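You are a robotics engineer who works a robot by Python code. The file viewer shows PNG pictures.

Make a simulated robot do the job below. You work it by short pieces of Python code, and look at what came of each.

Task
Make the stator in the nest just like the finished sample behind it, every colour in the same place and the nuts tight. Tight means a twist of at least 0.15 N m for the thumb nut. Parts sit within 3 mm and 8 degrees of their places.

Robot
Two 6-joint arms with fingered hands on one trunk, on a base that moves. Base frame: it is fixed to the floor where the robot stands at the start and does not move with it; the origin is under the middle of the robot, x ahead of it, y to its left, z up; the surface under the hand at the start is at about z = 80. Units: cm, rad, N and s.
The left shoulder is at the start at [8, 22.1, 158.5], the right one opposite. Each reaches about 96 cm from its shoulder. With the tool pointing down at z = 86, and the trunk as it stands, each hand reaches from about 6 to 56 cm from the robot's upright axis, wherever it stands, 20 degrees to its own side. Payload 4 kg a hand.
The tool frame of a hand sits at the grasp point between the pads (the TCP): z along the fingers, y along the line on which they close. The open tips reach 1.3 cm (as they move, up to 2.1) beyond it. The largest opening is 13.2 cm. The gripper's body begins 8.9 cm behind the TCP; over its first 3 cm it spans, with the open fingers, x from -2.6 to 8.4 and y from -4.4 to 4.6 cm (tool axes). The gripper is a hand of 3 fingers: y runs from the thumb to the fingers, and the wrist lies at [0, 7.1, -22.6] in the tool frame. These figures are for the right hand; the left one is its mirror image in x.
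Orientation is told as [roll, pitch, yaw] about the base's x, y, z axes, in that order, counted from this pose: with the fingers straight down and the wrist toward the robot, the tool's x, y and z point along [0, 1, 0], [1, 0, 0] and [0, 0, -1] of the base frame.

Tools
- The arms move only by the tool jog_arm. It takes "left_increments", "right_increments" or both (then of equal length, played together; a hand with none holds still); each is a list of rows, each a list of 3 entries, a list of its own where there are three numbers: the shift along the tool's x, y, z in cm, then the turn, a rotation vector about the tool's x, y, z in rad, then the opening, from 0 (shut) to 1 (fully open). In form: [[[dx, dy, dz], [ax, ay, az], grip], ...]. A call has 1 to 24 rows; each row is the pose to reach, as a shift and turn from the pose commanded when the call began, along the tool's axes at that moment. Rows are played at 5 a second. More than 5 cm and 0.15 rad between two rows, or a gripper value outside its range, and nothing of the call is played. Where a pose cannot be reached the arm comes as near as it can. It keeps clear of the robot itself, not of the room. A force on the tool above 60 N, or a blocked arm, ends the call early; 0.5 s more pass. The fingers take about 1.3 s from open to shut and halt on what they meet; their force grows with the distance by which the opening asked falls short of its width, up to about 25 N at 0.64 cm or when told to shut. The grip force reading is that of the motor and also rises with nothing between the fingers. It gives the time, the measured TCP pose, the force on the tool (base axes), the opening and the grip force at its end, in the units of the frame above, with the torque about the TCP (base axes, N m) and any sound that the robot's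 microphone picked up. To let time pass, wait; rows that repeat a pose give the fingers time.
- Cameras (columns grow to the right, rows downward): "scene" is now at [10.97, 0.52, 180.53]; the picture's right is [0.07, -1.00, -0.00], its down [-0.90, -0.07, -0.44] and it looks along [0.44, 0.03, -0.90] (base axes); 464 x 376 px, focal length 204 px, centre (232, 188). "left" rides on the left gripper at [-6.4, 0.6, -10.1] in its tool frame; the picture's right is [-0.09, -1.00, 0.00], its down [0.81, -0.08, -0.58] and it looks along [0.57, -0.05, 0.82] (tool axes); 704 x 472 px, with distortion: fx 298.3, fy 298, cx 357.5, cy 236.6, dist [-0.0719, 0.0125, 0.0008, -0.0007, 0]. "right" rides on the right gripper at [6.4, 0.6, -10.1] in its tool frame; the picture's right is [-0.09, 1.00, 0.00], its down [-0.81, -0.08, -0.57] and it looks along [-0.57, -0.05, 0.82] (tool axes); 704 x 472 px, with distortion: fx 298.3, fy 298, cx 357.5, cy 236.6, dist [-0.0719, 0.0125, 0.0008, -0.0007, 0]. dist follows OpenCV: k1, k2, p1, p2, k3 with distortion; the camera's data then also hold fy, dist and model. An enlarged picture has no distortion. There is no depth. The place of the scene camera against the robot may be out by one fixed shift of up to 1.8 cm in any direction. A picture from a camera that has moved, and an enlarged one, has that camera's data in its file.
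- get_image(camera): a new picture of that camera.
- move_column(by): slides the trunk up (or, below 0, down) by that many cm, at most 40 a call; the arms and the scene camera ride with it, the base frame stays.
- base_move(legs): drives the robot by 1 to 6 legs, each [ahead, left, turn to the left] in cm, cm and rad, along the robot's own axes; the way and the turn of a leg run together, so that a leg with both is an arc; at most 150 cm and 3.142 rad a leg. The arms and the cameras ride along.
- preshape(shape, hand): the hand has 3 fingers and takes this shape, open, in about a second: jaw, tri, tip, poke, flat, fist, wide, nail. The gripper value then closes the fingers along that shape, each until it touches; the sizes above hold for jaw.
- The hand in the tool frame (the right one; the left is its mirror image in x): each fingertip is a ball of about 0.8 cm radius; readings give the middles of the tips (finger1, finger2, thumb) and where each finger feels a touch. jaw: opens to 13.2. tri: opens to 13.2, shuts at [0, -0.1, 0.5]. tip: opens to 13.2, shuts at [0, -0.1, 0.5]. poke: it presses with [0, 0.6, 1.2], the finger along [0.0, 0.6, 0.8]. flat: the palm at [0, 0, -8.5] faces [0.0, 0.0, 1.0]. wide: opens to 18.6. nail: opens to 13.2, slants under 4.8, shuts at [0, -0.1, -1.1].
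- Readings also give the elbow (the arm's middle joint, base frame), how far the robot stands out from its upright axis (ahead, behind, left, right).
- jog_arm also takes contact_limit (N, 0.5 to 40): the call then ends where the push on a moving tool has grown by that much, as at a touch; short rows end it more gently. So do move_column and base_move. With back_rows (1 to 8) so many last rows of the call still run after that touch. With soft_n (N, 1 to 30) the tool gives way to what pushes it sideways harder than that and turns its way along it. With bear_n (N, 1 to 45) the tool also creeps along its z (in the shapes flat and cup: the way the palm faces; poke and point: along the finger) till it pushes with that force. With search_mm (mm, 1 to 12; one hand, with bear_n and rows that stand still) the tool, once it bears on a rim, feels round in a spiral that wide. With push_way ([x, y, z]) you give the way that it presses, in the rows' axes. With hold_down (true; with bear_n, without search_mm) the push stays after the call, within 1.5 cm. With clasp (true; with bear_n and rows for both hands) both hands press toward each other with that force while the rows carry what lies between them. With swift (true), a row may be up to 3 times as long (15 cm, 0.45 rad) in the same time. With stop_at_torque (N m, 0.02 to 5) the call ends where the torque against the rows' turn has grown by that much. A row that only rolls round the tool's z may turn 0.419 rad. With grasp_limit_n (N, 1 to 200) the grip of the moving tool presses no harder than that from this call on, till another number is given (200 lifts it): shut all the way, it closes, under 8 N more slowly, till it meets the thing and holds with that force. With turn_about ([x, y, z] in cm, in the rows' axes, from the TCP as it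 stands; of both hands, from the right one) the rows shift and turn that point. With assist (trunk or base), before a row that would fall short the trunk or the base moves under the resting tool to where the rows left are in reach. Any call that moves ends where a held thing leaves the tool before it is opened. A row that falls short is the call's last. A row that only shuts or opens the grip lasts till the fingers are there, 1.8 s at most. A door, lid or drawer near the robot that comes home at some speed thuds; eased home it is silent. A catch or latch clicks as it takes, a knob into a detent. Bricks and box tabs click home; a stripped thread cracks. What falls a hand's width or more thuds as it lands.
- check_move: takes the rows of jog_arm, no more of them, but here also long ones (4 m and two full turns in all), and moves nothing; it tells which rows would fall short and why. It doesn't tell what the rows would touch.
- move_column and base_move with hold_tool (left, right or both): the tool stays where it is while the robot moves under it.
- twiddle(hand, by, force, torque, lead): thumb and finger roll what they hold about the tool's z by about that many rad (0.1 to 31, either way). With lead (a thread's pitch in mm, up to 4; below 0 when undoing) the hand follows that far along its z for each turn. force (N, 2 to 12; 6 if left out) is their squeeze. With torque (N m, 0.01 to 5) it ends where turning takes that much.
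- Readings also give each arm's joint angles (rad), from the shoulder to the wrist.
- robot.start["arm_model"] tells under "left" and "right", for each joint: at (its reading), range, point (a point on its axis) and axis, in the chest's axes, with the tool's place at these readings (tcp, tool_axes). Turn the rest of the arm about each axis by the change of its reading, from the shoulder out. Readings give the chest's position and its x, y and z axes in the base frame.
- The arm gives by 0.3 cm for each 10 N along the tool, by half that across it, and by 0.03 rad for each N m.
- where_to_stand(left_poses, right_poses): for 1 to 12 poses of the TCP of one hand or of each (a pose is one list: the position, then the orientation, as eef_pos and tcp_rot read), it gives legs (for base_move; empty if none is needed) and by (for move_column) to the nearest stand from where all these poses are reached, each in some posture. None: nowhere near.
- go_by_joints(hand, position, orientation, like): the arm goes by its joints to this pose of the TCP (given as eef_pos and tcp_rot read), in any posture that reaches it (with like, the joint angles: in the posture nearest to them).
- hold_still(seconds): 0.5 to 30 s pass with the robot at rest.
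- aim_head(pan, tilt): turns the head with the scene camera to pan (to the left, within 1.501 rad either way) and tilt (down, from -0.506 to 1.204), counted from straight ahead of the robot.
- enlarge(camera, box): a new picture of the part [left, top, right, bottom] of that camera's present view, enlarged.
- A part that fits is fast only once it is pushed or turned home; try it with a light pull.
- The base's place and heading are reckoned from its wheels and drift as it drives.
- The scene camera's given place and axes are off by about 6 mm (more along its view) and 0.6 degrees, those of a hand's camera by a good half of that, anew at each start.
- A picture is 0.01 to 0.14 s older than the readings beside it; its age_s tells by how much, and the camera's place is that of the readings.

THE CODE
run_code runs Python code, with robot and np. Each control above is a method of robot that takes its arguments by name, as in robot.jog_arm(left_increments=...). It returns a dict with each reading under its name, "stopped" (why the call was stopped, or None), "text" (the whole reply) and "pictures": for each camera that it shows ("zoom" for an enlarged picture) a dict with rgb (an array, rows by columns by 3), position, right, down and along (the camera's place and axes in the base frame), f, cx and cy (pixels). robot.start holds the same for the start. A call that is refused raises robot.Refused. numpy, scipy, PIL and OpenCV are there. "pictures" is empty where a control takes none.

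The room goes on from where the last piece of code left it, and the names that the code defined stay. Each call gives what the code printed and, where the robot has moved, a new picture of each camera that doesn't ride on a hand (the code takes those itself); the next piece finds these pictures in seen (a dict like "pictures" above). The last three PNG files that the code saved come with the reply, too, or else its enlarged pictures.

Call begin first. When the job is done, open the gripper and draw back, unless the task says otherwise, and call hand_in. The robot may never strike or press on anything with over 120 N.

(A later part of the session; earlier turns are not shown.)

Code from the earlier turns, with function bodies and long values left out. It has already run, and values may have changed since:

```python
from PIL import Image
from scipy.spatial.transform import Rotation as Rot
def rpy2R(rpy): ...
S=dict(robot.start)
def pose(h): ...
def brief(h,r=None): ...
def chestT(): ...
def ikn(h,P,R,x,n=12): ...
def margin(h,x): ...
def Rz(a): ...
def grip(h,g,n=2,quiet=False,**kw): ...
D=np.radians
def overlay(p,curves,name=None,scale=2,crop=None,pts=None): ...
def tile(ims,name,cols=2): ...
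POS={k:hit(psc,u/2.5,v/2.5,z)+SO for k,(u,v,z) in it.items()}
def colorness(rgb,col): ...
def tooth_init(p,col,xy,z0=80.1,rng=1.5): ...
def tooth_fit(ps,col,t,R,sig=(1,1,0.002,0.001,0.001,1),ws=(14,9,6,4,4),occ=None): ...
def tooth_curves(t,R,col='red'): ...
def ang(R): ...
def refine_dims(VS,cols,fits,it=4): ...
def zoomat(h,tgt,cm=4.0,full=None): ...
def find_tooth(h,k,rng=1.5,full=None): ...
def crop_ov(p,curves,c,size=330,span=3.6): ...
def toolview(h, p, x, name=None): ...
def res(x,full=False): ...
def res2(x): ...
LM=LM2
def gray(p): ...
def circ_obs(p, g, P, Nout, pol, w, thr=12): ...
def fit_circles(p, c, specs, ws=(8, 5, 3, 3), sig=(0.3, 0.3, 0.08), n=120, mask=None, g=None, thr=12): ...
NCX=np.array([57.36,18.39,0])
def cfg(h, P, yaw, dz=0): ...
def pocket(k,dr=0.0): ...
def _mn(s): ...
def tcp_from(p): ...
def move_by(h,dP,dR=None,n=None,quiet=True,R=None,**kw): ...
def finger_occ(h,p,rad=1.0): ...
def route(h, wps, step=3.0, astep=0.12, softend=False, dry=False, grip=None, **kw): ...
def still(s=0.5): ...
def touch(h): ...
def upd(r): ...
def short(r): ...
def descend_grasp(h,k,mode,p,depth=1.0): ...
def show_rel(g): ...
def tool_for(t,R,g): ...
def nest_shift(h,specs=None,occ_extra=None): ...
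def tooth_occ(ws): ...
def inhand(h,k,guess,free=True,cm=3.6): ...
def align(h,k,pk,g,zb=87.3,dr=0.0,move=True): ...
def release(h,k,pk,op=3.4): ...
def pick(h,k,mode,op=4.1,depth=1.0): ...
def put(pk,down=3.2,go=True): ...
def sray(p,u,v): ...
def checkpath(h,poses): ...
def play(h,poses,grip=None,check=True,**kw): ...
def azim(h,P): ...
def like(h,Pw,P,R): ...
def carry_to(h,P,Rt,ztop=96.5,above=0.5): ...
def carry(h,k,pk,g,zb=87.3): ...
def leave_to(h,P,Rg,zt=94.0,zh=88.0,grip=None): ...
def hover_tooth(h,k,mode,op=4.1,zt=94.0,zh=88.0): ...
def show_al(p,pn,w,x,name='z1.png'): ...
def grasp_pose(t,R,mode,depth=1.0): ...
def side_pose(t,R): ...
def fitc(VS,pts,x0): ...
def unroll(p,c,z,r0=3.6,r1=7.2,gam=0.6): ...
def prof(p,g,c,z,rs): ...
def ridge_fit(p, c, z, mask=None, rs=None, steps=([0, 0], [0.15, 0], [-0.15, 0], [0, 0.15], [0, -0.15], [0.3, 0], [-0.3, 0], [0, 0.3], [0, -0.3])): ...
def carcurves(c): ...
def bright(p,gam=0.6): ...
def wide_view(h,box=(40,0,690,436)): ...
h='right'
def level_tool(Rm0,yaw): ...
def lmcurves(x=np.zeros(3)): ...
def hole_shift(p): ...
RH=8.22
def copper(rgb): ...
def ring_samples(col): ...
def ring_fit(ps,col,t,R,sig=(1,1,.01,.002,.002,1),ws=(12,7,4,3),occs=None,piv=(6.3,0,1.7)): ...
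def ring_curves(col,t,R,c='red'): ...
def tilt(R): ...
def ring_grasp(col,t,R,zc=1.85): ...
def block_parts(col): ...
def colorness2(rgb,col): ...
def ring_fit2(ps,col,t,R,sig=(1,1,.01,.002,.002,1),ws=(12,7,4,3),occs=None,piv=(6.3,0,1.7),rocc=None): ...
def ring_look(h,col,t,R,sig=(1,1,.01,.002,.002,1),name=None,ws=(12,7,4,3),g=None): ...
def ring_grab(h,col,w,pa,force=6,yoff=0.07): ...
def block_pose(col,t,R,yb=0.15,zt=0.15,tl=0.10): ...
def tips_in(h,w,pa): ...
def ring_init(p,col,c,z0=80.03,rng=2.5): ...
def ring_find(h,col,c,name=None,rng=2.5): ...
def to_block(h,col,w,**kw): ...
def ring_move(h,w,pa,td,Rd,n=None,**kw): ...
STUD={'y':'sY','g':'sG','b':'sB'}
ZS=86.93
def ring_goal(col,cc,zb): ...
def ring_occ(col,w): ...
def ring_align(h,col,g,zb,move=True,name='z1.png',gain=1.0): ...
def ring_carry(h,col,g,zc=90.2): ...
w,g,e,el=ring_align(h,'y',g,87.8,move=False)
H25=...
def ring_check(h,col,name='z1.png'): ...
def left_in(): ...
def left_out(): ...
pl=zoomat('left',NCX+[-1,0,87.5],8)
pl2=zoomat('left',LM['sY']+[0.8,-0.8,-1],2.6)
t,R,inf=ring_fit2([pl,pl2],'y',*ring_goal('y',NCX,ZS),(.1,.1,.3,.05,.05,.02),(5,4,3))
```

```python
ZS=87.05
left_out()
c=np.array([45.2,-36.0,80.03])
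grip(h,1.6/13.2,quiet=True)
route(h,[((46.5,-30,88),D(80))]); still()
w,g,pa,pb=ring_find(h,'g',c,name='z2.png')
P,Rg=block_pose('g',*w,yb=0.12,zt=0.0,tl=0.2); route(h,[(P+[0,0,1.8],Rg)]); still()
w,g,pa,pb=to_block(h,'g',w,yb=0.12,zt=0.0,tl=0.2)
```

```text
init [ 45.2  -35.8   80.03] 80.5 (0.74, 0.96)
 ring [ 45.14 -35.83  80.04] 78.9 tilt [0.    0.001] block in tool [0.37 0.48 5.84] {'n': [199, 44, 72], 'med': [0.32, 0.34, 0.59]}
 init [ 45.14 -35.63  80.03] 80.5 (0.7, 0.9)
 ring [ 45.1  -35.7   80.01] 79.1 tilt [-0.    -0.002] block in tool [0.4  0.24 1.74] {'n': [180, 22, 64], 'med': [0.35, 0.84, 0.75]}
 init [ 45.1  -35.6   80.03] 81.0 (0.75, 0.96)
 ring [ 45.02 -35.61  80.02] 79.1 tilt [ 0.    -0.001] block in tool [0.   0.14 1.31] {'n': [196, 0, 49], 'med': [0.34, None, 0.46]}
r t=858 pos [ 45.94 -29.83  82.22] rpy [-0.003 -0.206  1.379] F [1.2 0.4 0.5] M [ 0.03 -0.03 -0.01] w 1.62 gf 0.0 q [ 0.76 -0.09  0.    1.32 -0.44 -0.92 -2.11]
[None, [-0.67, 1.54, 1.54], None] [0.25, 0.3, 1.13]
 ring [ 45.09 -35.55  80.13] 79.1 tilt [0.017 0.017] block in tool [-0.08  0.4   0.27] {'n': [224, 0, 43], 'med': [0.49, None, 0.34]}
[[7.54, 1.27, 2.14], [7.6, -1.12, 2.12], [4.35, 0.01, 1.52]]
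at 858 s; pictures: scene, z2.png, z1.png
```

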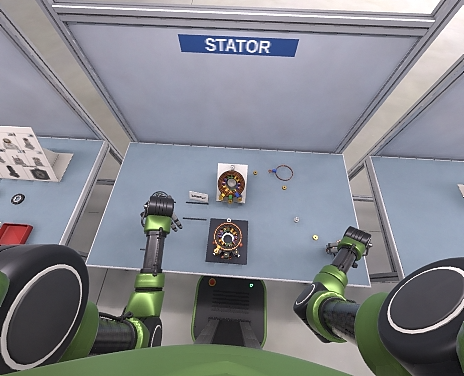

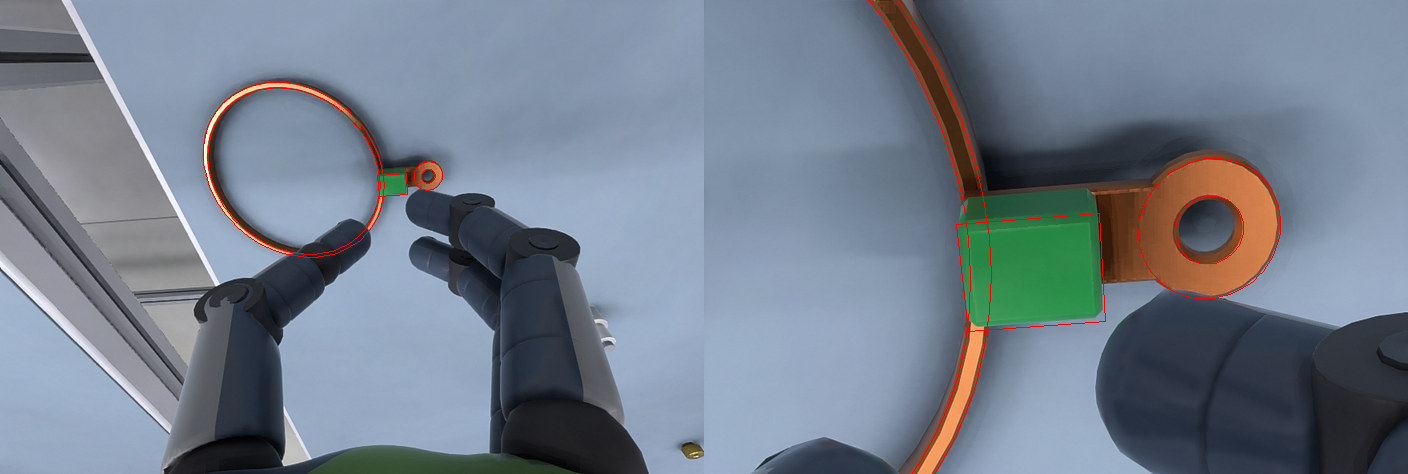

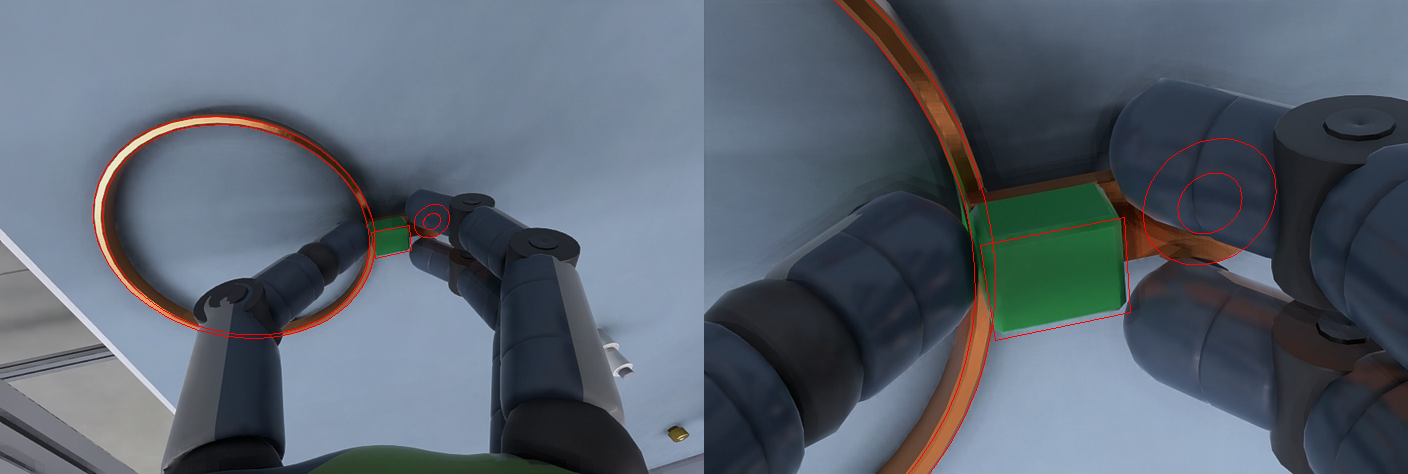

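```python
col='g'
move_by(h,-0.12*w[1][:,0]+[0,0,-0.25],n=4); still()
w,g,pa,pb=ring_look(h,col,*w,sig=(1,1,.1,.1,.1,1),ws=(20,12,7,4,3)); print(tips_in(h,w,pa),touch(h),S[h+'_mean force'])
grip(h,0.95/13.2,n=4,grasp_limit_n=9); still(); print(S[h+'_mean force'])
w,g,pa,pb=ring_look(h,col,*w,sig=(.2,.2,.1,.1,.1,.1),ws=(20,12,7,4,3),name='z1.png'); print(tips_in(h,w,pa))
```

```text
ring [ 45.1  -35.64  80.47] 79.1 tilt [0.02  0.067] block in tool [-0.05  0.69  0.1 ] {'n': [230, 0, 50], 'med': [0.44, None, 0.41]}
[[7.31, 1.23, 1.95], [7.37, -1.15, 1.94], [4.15, -0.02, 1.18]] [[0.63, 1.49, 1.11], [-0.68, 1.41, 0.89], None] [0.69, 0.12, 2.1]
r t=861 pos [ 45.95 -30.01  81.99] rpy [-0.003 -0.204  1.379] F [0.  0.4 1.2] M [-0.03 -0.03  0.02] w 1.48 gf 6.0 q [ 0.76 -0.08  0.    1.3  -0.45 -0.92 -2.11]
   tips [[1.19, 1.33, 0.37], [-1.18, 1.35, 0.48], [0.02, -1.4, 0.32]] {'right_touch': [[0.66, 1.01, 0.35], [-0.71, 1.03, 0.46], [0.02, -0.68, 0.5]]}
[-0.01, -0.21, 0.65]
 ring [ 45.19 -35.68  80.1 ] 79.9 tilt [0.008 0.002] block in tool [-0.04  0.55 -0.02] {'n': [226, 0, 35], 'med': [0.5, None, 0.58]}
[[7.19, 1.21, 1.84], [7.19, -1.16, 1.76], [4.49, 0.09, 1.34]]
at 862 s; pictures: scene, z1.png
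```

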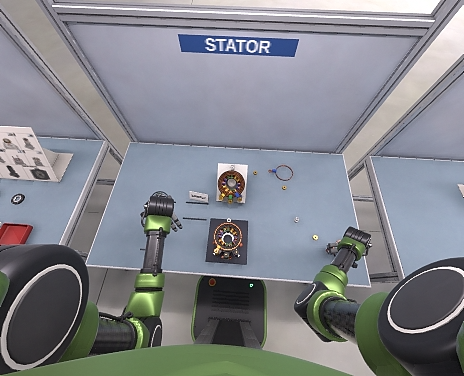

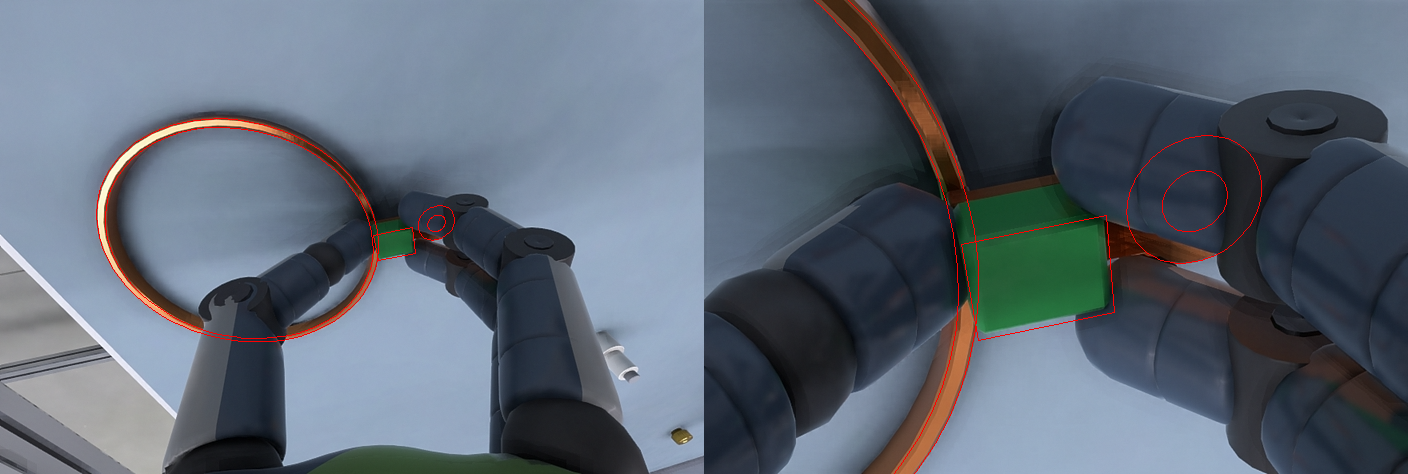

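```python
def ring_lift(h,col,w,g,pa,droop):
    pv=np.array([6.3,0,1.8]); Rd=Rz(D(ang(w[1])))@Rot.from_rotvec([0,droop,0]).as_matrix(); td=w[0]+w[1]@pv-Rd@pv+[0,0,1.5]
    ring_move(h,w,pa,td,Rd,n=12); still(1.0); print(S[h+'_mean force'],touch(h),S[h+'_fingertips'],S[h+'_grip_force'])
    R2=g[1]@Rot.from_rotvec([0,-droop,0]).as_matrix(); g=(g[0]+g[1]@pv-R2@pv,R2)
    w,g,pa,pb=ring_look(h,col,*w,sig=(.1,.1,.1,.1,.1,.1),g=g,ws=(30,18,10,6,4,3)); print(tips_in(h,w,pa))
    Rd=Rz(D(ang(w[1]))); ring_move(h,w,pa,w[0]+w[1]@pv-Rd@pv,Rd,n=5)
    move_by(h,[0,0,1.0],n=1); move_by(h,[0,0,-1.0],n=1); still(2)
    w,g,pa,pb=ring_look(h,col,*w,sig=(.1,.1,.1,.1,.1,.1),g=g,ws=(20,12,7,4,3),name='z1.png'); print(tips_in(h,w,pa),touch(h),S[h+'_mean force']); brief(h)
    return w,g,pa,pb
w,g,pa,pb=ring_lift(h,col,w,g,pa,0.2)
```

```text
[-0.05, -0.1, -0.97] [[0.57, 1.1, 0.52], [-0.7, 1.1, 0.48], [-0.01, -0.67, 0.3]] [[1.21, 1.21, 0.41], [-1.2, 1.27, 0.41], [0.01, -1.27, 0.3]] 9.3
 ring [ 45.03 -35.76  81.91] 79.7 tilt [0.035 0.054] block in tool [-0.08  0.47  0.07] {'n': [219, 0, 24], 'med': [0.38, None, 0.57]}
[[7.11, 1.26, 1.72], [7.14, -1.15, 1.83], [4.61, 0.09, 1.74]]
 ring [ 45.3  -35.68  81.41] 79.6 tilt [ 0.    -0.002] block in tool [-0.08  0.47  0.08] {'n': [217, 0, 23], 'med': [0.41, None, 0.66]}
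[[7.1, 1.27, 1.72], [7.14, -1.14, 1.84], [4.61, 0.1, 1.75]] [[0.67, 1.0, 0.46], [-0.76, 1.14, 0.51], [-0.03, -0.66, 0.25]] [0.12, 0.03, -0.77]
r t=871 pos [ 46.04 -29.92  83.51] rpy [-0.043 -0.06   1.383] F [-0.1  0.1 -1.1] M [ 0.04 -0.01  0.01] w 1.45 gf 9.1 q [ 0.7  -0.17  0.    1.42 -0.6  -0.87 -1.95]
at 871 s; pictures: scene, z1.png
```

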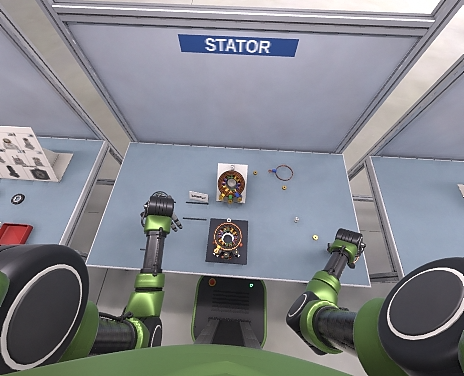

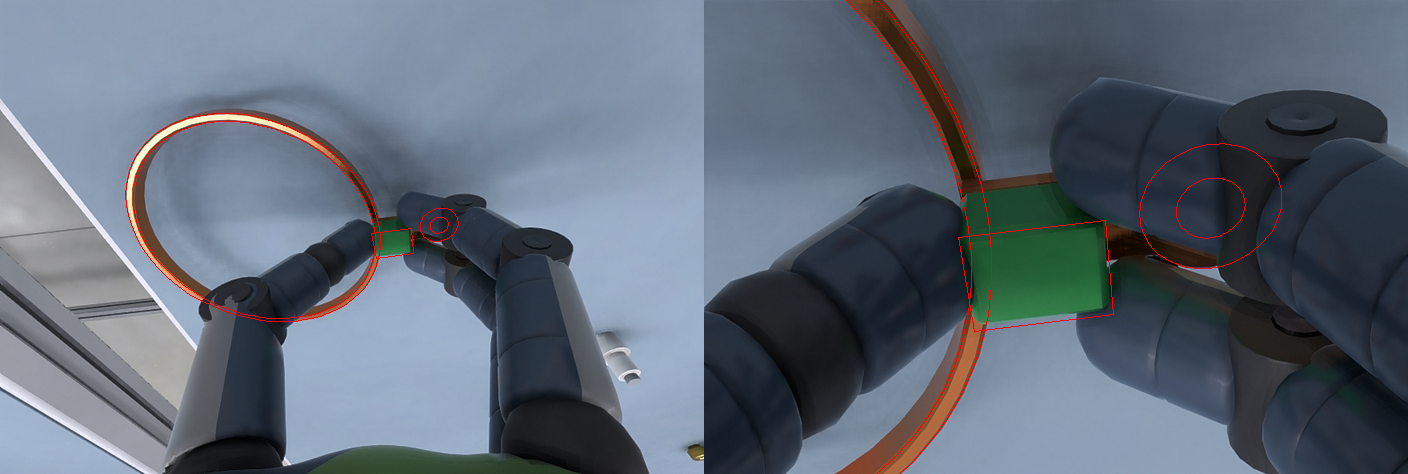

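```python
H26='''
def ring_align(h,col,g,zb,move=True,name='z1.png',gain=1.0):
    w,g,pa,pb=ring_look(h,col,None,None,sig=(.01,.01,.01,.01,.01,.005),g=g,ws=(4,3,3))
    pn=zoomat(h,NCX+[0,0,87.6],8.5); fo=finger_occ(h,pn,1.25)
    cc,sc,n=ridge_fit(pn,NCX+[0.05,0,0],87.62,lambda P:~fo(P,pn['position']),rs=np.arange(4.3,5.3,0.02),steps=([0,0],[.15,0],[-.15,0],[0,.15],[0,-.15]))
    ro=ring_occ(col,w); oc=lambda P,o:fo(P,o)|ro(P,o)
    ty,Ry,iy=ring_fit2([pn],'y',*ring_goal('y',NCX+[0.05,0,0],ZS+0.05),(.3,.3,.002,.001,.001,.002),(6,4,3),[oc])
    xh,ih=hole_shift(pn)
    print(' ridge',np.round(cc-NCX,2)[:2],sc,'yellow ring',np.round(ty-NCX,2)[:2],iy,'hole',np.round(xh,2)[:2],ih)
    cc=np.r_[np.median([cc[:2],ty[:2],(NCX+xh)[:2]],axis=0),87.62]
    td,Rd=ring_goal(col,cc,zb); e=Rd.T@(w[0]-td); el=Rd.T@(w[0]+w[1]@[RH,0,0]-td-Rd@[RH,0,0])
    print(' centre err',np.round(e,2),'lug err',np.round(el,2))
    x=np.r_[cc[:2]-NCX[:2],0]
    if name: overlay(bright(pn,0.8),[(c,'cyan') for c,_ in carcurves(cc)]+ring_curves(col,*w)+lmcurves(x)[3:11],name,2)
    if move: ring_move(h,w,pa,td,Rd,contact_limit=3); still()
    return w,g,e,el
'''
open('helpers.py','a').write(H26); exec(H26)
ring_carry(h,col,g)
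w,g,e,el=ring_align(h,col,g,88.6,name=None)
w,g,e,el=ring_align(h,col,g,88.6,move=False)
```

```text
[0.18, -0.07, -0.37]
 ring [57.17 18.56 88.76] 169.2 tilt [ 0.005 -0.031] block in tool [-0.09  0.46  0.08] {'n': [170, 0, 26], 'med': [1.29, None, 0.78]}
 ridge [0.   0.01] -5.3 yellow ring [ 0.02 -0.07] {'n': [94, 11, 0], 'med': [0.75, 1.62, None]} hole [-0.1  -0.07] {'n': 68, 'med': 0.22, 'inl': 60}
 centre err [ 0.23 -0.2   0.16] lug err [ 0.23 -0.18  0.41]
 ring [57.41 18.31 88.35] 169.1 tilt [ 0.019 -0.026] block in tool [-0.09  0.44  0.08] {'n': [194, 0, 29], 'med': [1.42, None, 0.91]}
 ridge [ 0.11 -0.04] -6.8 yellow ring [ 0.12 -0.04] {'n': [89, 15, 0], 'med': [0.88, 0.93, None]} hole [-0.03 -0.05] {'n': 68, 'med': 0.26, 'inl': 57}
 centre err [ 0.05  0.05 -0.25] lug err [ 0.05  0.06 -0.04]
at 882 s; pictures: scene, z1.png
```

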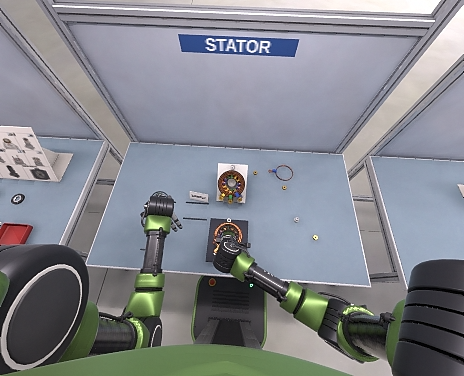

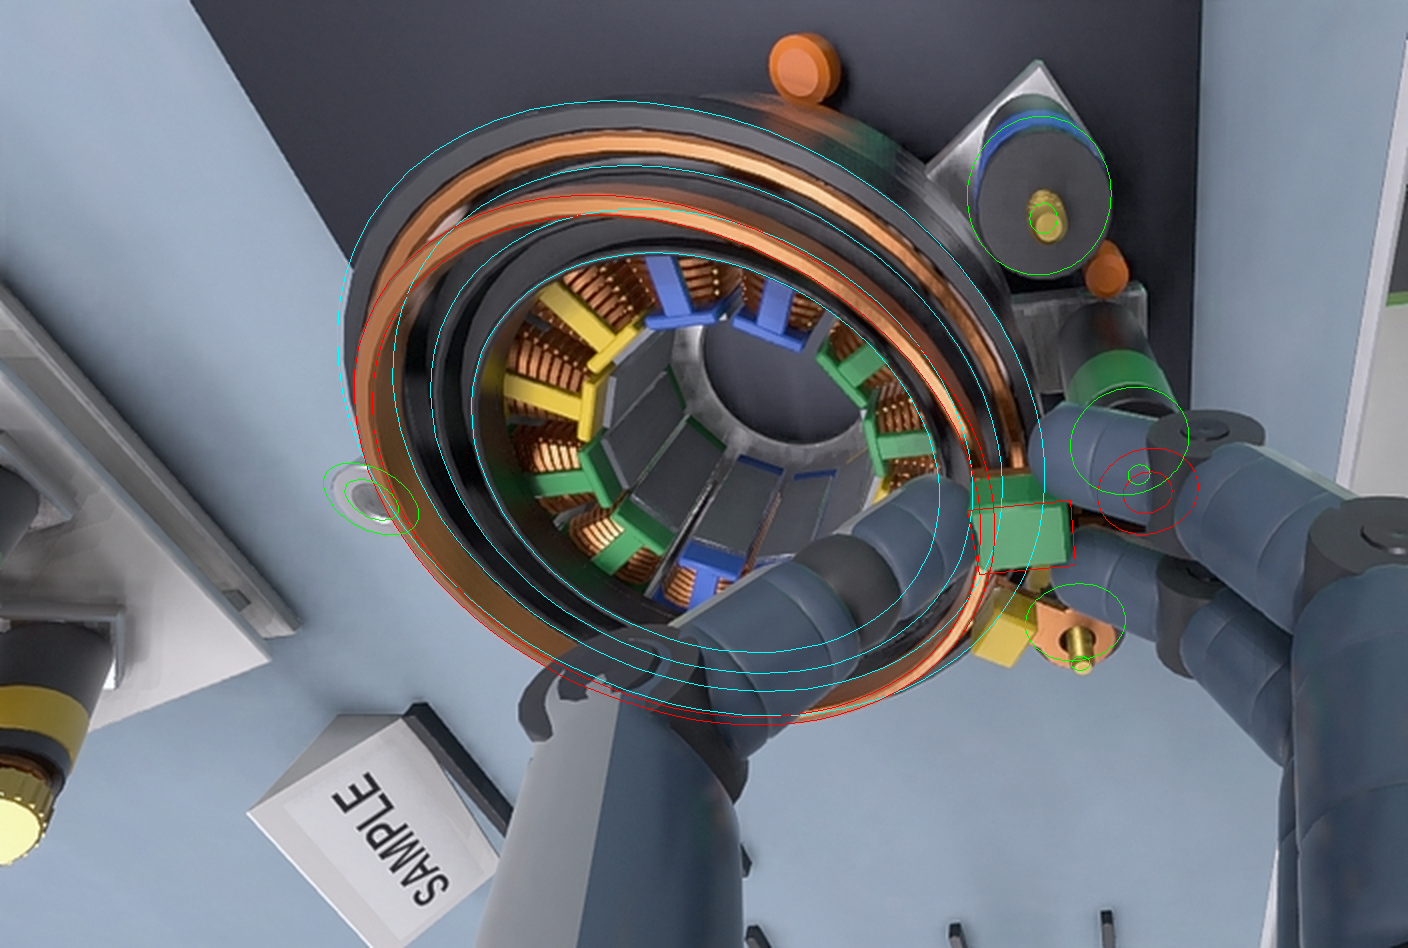

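```python
w,g,e,el=ring_align(h,col,g,88.55,name=None)
w,g,e,el=ring_align(h,col,g,88.55,name=None,move=False)
if max(np.abs(el[:2]).max(),np.abs(e[:2]).max())>0.07 or np.abs(tilt(w[1])).max()>0.015: w,g,e,el=ring_align(h,col,g,88.55,name=None)
r=move_by(h,[0,0,-0.7],n=7,contact_limit=2.5,quiet=False); still(1.0); print(S[h+'_mean force'])
w,g,e,el=ring_align(h,col,g,87.85,move=False)
```

```text
ring [57.41 18.3  88.33] 169.1 tilt [ 0.029 -0.029] block in tool [-0.1   0.43  0.08] {'n': [196, 0, 35], 'med': [1.35, None, 0.78]}
 ridge [ 0.11 -0.04] -7.1 yellow ring [ 0.12 -0.04] {'n': [87, 15, 0], 'med': [0.84, 0.93, None]} hole [-0.03 -0.05] {'n': 68, 'med': 0.26, 'inl': 57}
 centre err [ 0.05  0.07 -0.22] lug err [0.05 0.08 0.02]
 ring [57.46 18.32 88.77] 169.7 tilt [-0.026  0.008] block in tool [-0.09  0.43  0.08] {'n': [181, 0, 30], 'med': [1.09, None, 1.13]}
 ridge [ 0.17 -0.08] -5.8 yellow ring [ 0.15 -0.14] {'n': [92, 10, 0], 'med': [1.01, 1.89, None]} hole [ 0.01 -0.11] {'n': 64, 'med': 0.22, 'inl': 54}
 centre err [ 0.05 -0.03  0.22] lug err [0.05 0.06 0.16]
 ring [57.47 18.33 88.77] 169.8 tilt [-0.032  0.008] block in tool [-0.08  0.43  0.08] {'n': [179, 0, 29], 'med': [0.97, None, 1.0]}
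 ridge [ 0.17 -0.08] -6.0 yellow ring [ 0.14 -0.14] {'n': [92, 10, 0], 'med': [0.97, 1.89, None]} hole [ 0.01 -0.11] {'n': 65, 'med': 0.23, 'inl': 54}
 centre err [ 0.05 -0.05  0.22] lug err [0.05 0.06 0.15]
r t=887 pos [51.69 19.47 90.1 ] rpy [-0.044 -0.001  2.927] F [-0.9 -0.3 -0.7] M [0.   0.03 0.01] w 1.17 gf 8.7 q [-1.11 -0.26  0.    1.7  -0.67 -1.15 -1.8 ] STOP: stopped in row 7 (right hand): the force on the tool changed by as much as was asked; the commanded pose now lies on the row's line, as far along as the tool got
[-0.55, 0.01, -0.46]
 ring [57.5  18.23 87.89] 168.6 tilt [ 0.018 -0.024] block in tool [-0.07  0.42  0.09] {'n': [185, 0, 40], 'med': [1.6, None, 0.86]}
 ridge [ 0.1  -0.09] -9.6 yellow ring [ 0.1  -0.12] {'n': [78, 16, 0], 'med': [0.81, 0.52, None]} hole [-0.04 -0.14] {'n': 66, 'med': 0.25, 'inl': 59}
 centre err [-0.05  0.03  0.04] lug err [-0.05 -0.04  0.24]
at 888 s; pictures: scene, z1.png
```

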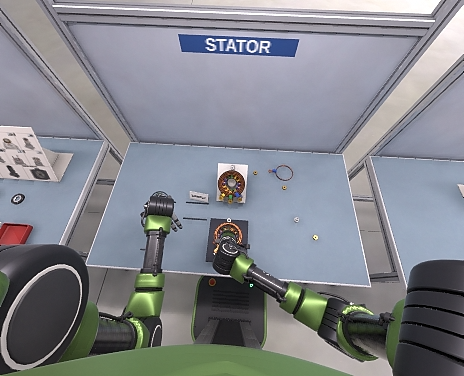

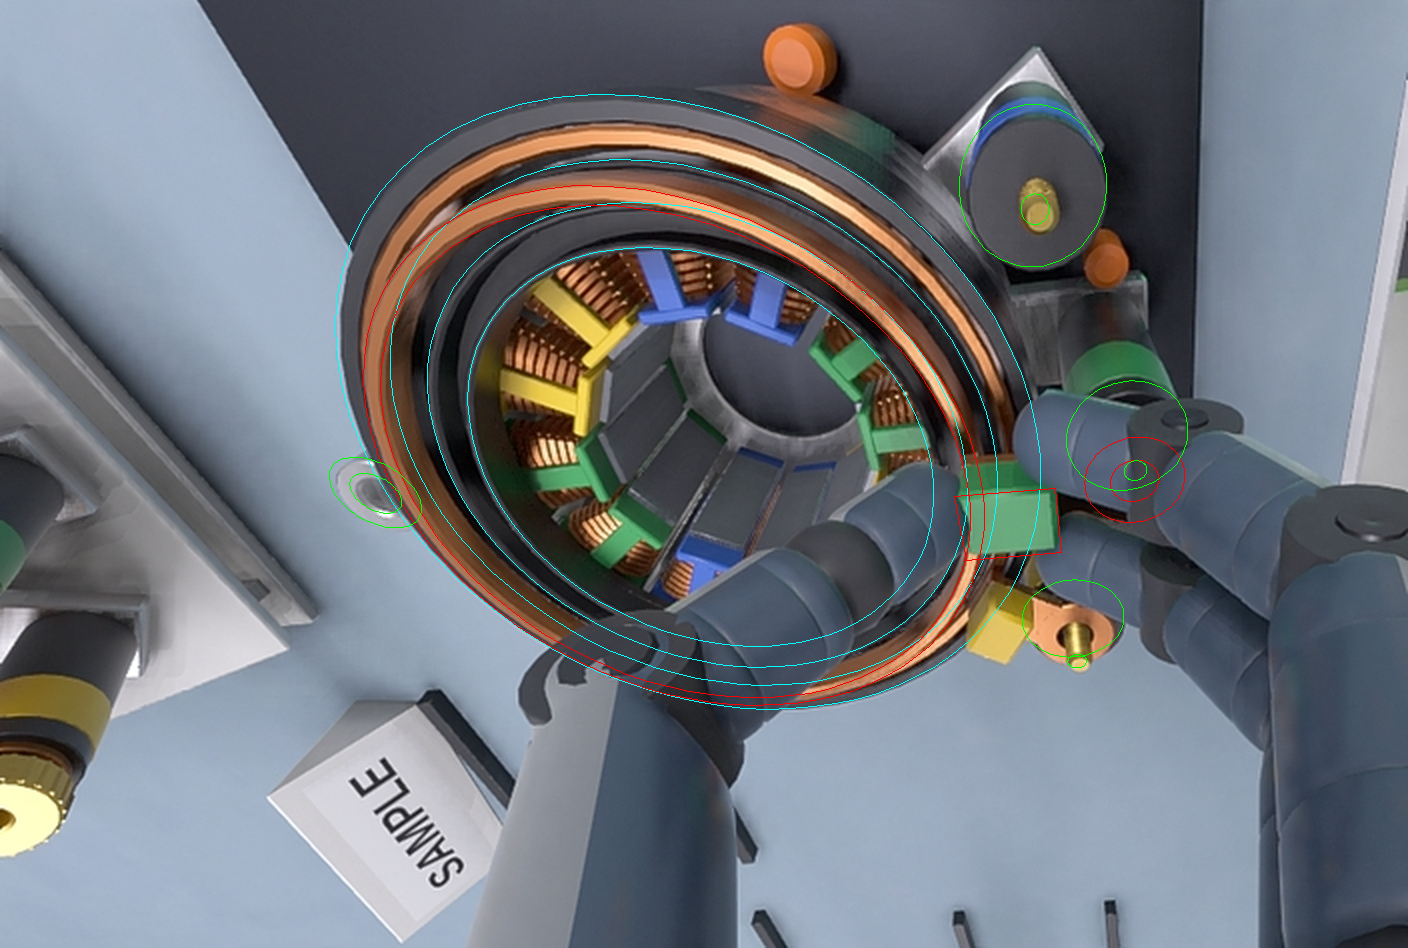

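```python
route('left',[((62,39,92),D(-165)),((59,36,85.5),D(-178))]); still()
def lview(col,name='z1.png'):
    pl=zoomat('left',NCX+[-1,0,88],8); pl2=zoomat('left',LM[STUD[col]]+[0.5,0,0],2.4)
    tile([overlay(bright(q,0.75),[],None,1).rotate(180) for q in (pl,pl2)],name); return pl,pl2
pl,pl2=lview('g')
```

```text
at 891 s; pictures: scene, z1.png
```

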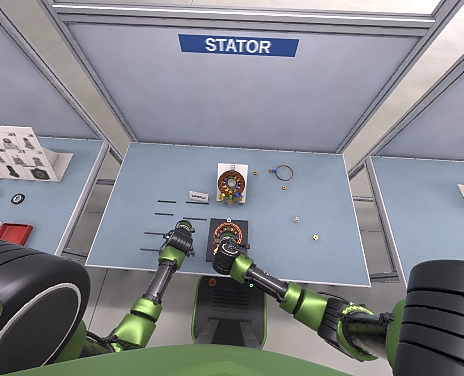

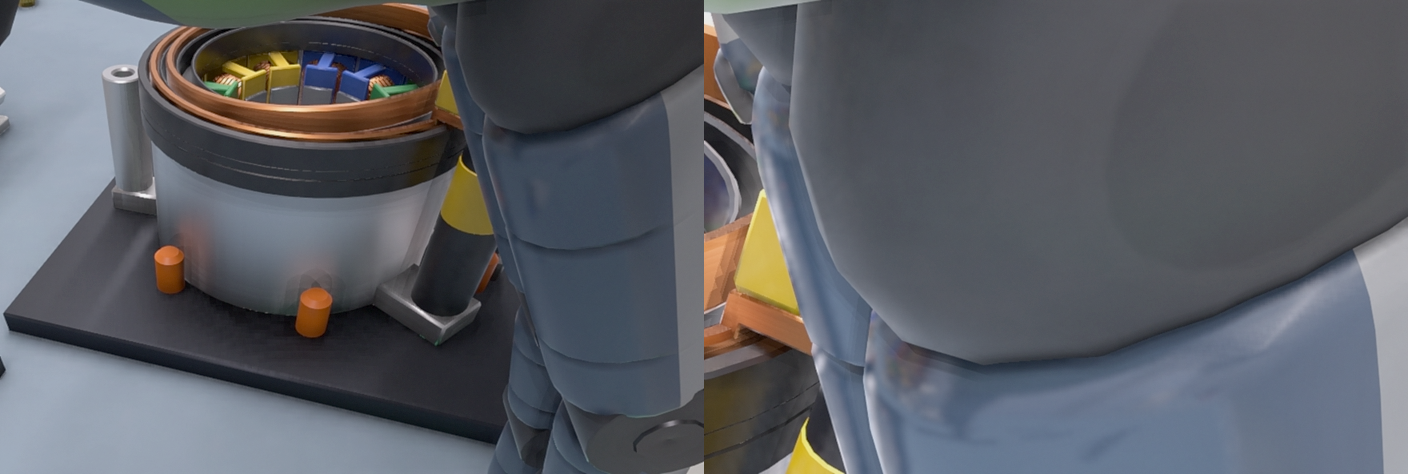

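```python
for P,yaw in (((54,34,89),-180),((55,34,89),-183),((55,33,88),-185)):
    try:
        route('left',[(P,D(yaw))]); print('at',P); break
    except RuntimeError as e: print(e)
still(); pl,pl2=lview('g')
```

```text
at (54, 34, 89)
at 892 s; pictures: scene, z1.png
```

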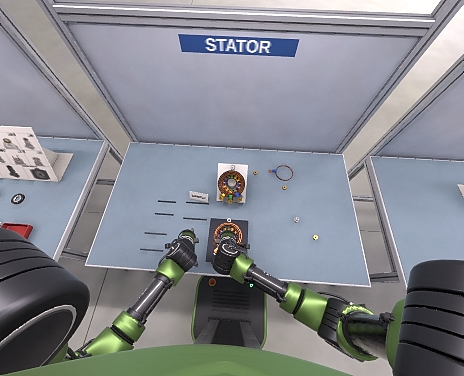

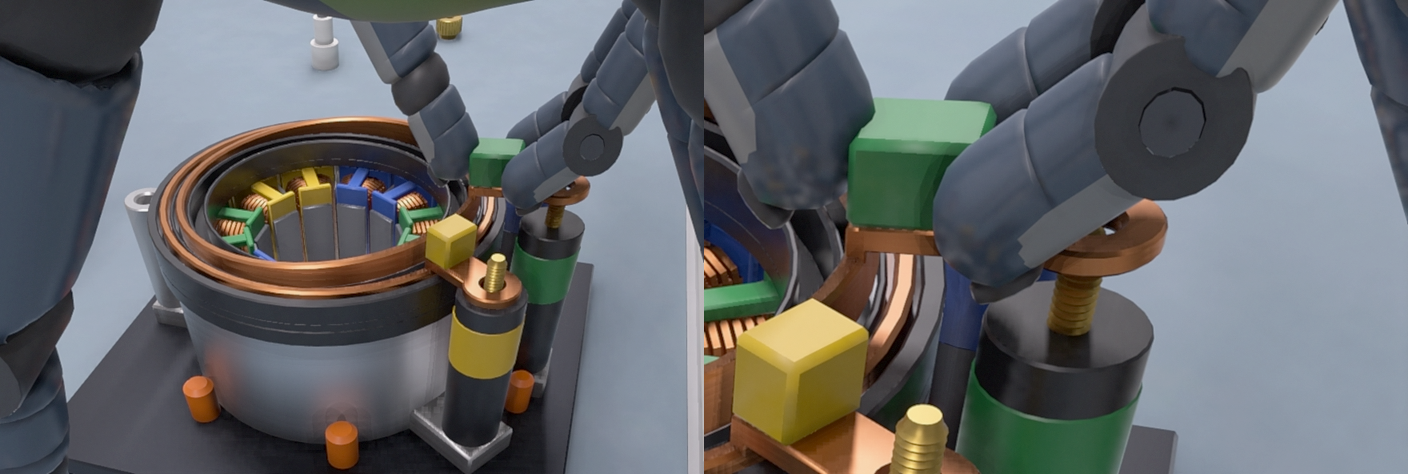

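```python
r=move_by(h,[0,0,-1.0],n=10,contact_limit=3,quiet=False); still(1.0); print(S[h+'_mean force'],touch(h))
pl,pl2=lview('g')
```

```text
r t=895 pos [51.57 19.44 89.24] rpy [-0.044  0.003  2.931] F [-0.4  0.5  0.6] M [-0.01 -0.02 -0.01] w 1.12 gf 2.2 q [-1.11 -0.26  0.    1.66 -0.68 -1.13 -1.78]
[0.01, 0.25, 0.06] [[0.68, 0.97, 0.45], [-0.63, 1.07, 0.49], [-0.05, -0.46, 0.3]]
at 896 s; pictures: scene, z1.png
```

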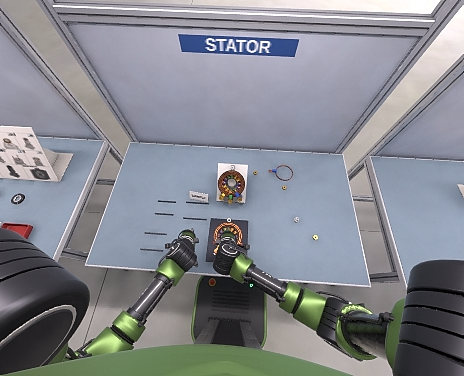

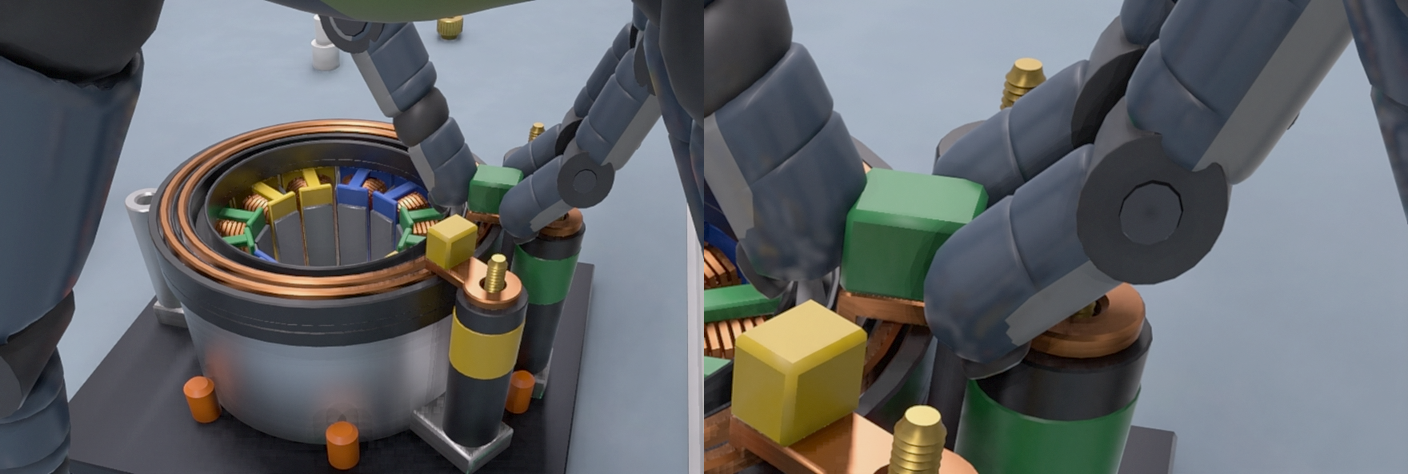

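```python
grip(h,1.9/13.2,n=3); move_by(h,[0,0,2.5],n=6); still()
pl,pl2=lview('g','z2.png')
left_out(); grip(h,1.0,quiet=True); route(h,[((55,18.5,95),D(165))]); still(); ring_check(h,'g')
```

```text
r t=898 pos [51.59 19.39 89.32] rpy [-0.044  0.     2.926] F [1.5 0.7 2. ] M [ 0.03  0.04 -0.06] w 1.81 gf 0.2 q [-1.11 -0.26  0.    1.66 -0.68 -1.13 -1.78]
   tips [[1.12, 1.53, 0.54], [-1.26, 1.77, 0.49], [-0.03, -1.66, 0.38]] {'right_touch': [[0.72, 1.42, 0.66], [-0.72, 1.94, 1.13], None]}
 seat err [-0.01 -0.02  0.31] [-0.022  0.022] -0.7 {'n': [253, 64, 79], 'med': [0.93, 0.44, 0.72]}
at 905 s; pictures: scene, z2.png, z1.png
```

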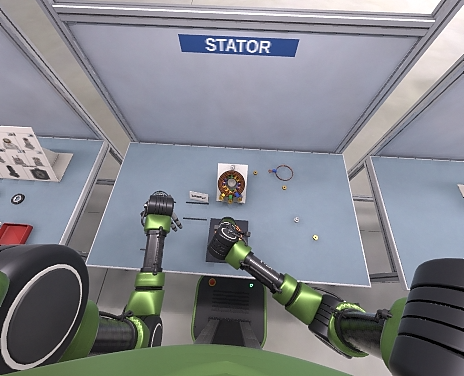

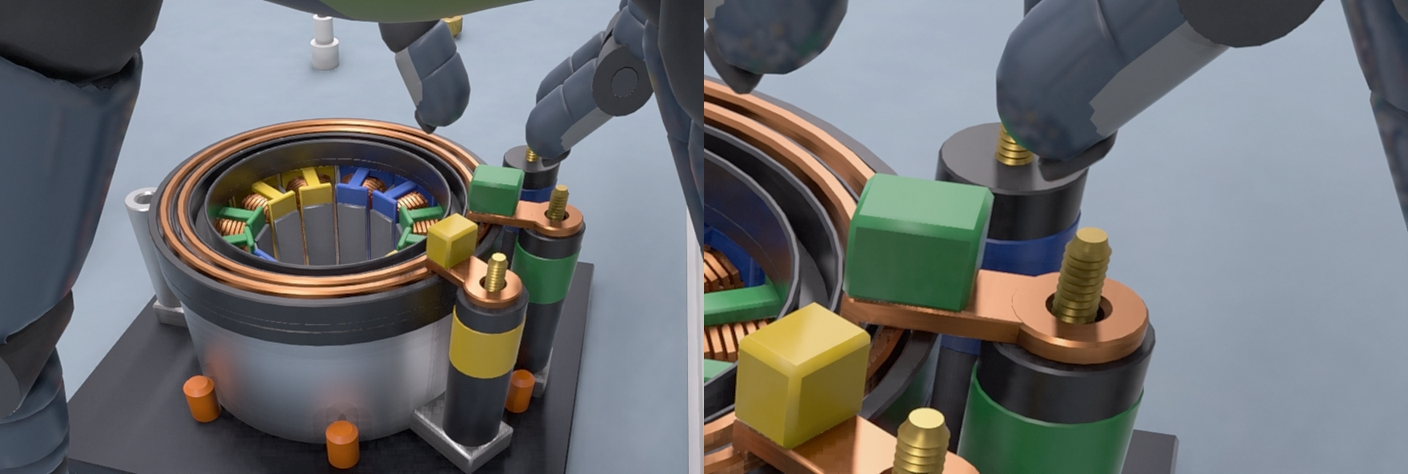

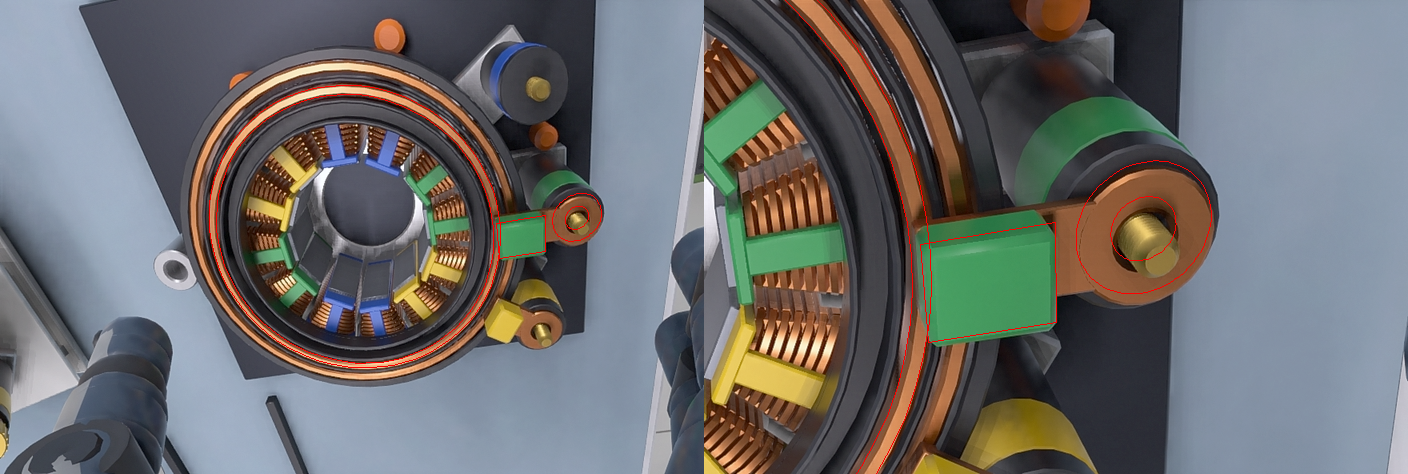

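```python
def cfgR(h,P,R,dz=0):
    c,C=chestT(); c=c+[0,0,dz]; best=(-9,None); Pl=C.T@(np.array(P,float)-c)
    for q7 in (-2.4,-1.2,0,1.2,2.4):
        x,e=ikn(h,Pl,C.T@R,[0,0.3,1.2,0.5*np.sign(q7),-1.5,q7],30)
        if e<0.1 and x[4]<0 and margin(h,x)>best[0]: best=(margin(h,x),x)
    return best
tb=np.array([91.3,-17.4,80.03]); P,Rg=block_pose('b',tb,Rz(D(80)),yb=0.12,zt=0,tl=0.16)
for dz in (-20,-24,-28,-32):
    print(dz,[ (round(float(c[0]),2),c[1]) for c in (cfgR('right',P,Rg,dz),cfgR('right',P+[0,0,8],rpy2R([0,0,D(80)]),dz),cfgR('left',pose('left')[0],pose('left')[1],dz))])
for k in ('n1','n2'):
    for dz in (0,-8,-16,-24): print(k,dz,[round(float(cfg('right',POS[k]+[0,0,0.5],D(y),dz)[0]),2) for y in (90,120,150,170)])
```

```text
-20 [(-9.0, None), (0.41, array([-0.142,  0.92 ,  0.577, -0.691, -1.596, -1.43 ])), (0.15, array([ 0.088, -0.201,  2.42 , -0.334, -1.6  , -2.722]))]
-24 [(0.36, array([-0.087,  0.962,  0.399, -0.542, -1.428, -1.405])), (0.3, array([-0.142,  0.893,  0.746, -0.698, -1.705, -1.521])), (0.08, array([ 0.088, -0.123,  2.49 , -0.339, -1.74 , -2.771]))]
-28 [(0.42, array([-0.087,  0.888,  0.664, -0.536, -1.592, -1.503])), (0.22, array([-0.142,  0.896,  0.856, -0.711, -1.792, -1.595])), (0.02, array([ 0.088, -0.023,  2.548, -0.353, -1.888, -2.826]))]
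-32 [(0.3, array([-0.087,  0.875,  0.806, -0.541, -1.702, -1.569])), (0.14, array([-0.142,  0.917,  0.933, -0.728, -1.865, -1.662])), (-0.03, array([ 0.087,  0.097,  2.59 , -0.377, -2.041, -2.889]))]
n1 0 [-9.0, -9.0, -9.0, -9.0]
n1 -8 [-9.0, -9.0, -9.0, -9.0]
n1 -16 [-9.0, -9.0, 0.55, 0.19]
n1 -24 [-9.0, 0.73, 0.56, 0.11]
n2 0 [-9.0, -9.0, -9.0, -9.0]
n2 -8 [0.37, 0.75, 0.39, -0.01]
n2 -16 [0.59, 0.87, 0.27, -0.04]
n2 -24 [0.4, 0.67, 0.21, -0.06]
at 905 s; pictures: none, as the robot has not moved
```

```python
leave_to(h,np.array([56,-21,88.]),rpy2R([0,0,D(110)]),94,88.5,1.0)
N3=POS['n3'].copy(); PG=POS['plug'].copy(); PG[2]=82
nv=[zoomat(h,N3,2.0)]; gv=[zoomat(h,PG,3.2)]
route(h,[((58,-20,89),D(60))]); still(); nv.append(zoomat(h,N3,2.0)); gv.append(zoomat(h,PG,3.2))
route(h,[((58,-20,92),D(-125)),((58,-20,88.5),D(-125))]); still(); nv.append(zoomat(h,N3,2.0)); gv.append(zoomat(h,PG,3.2))
tile([Image.fromarray(z['rgb']) for pair in zip(nv,gv) for z in pair],'z1.png')
```

```text
at 920 s; pictures: scene, z1.png
```

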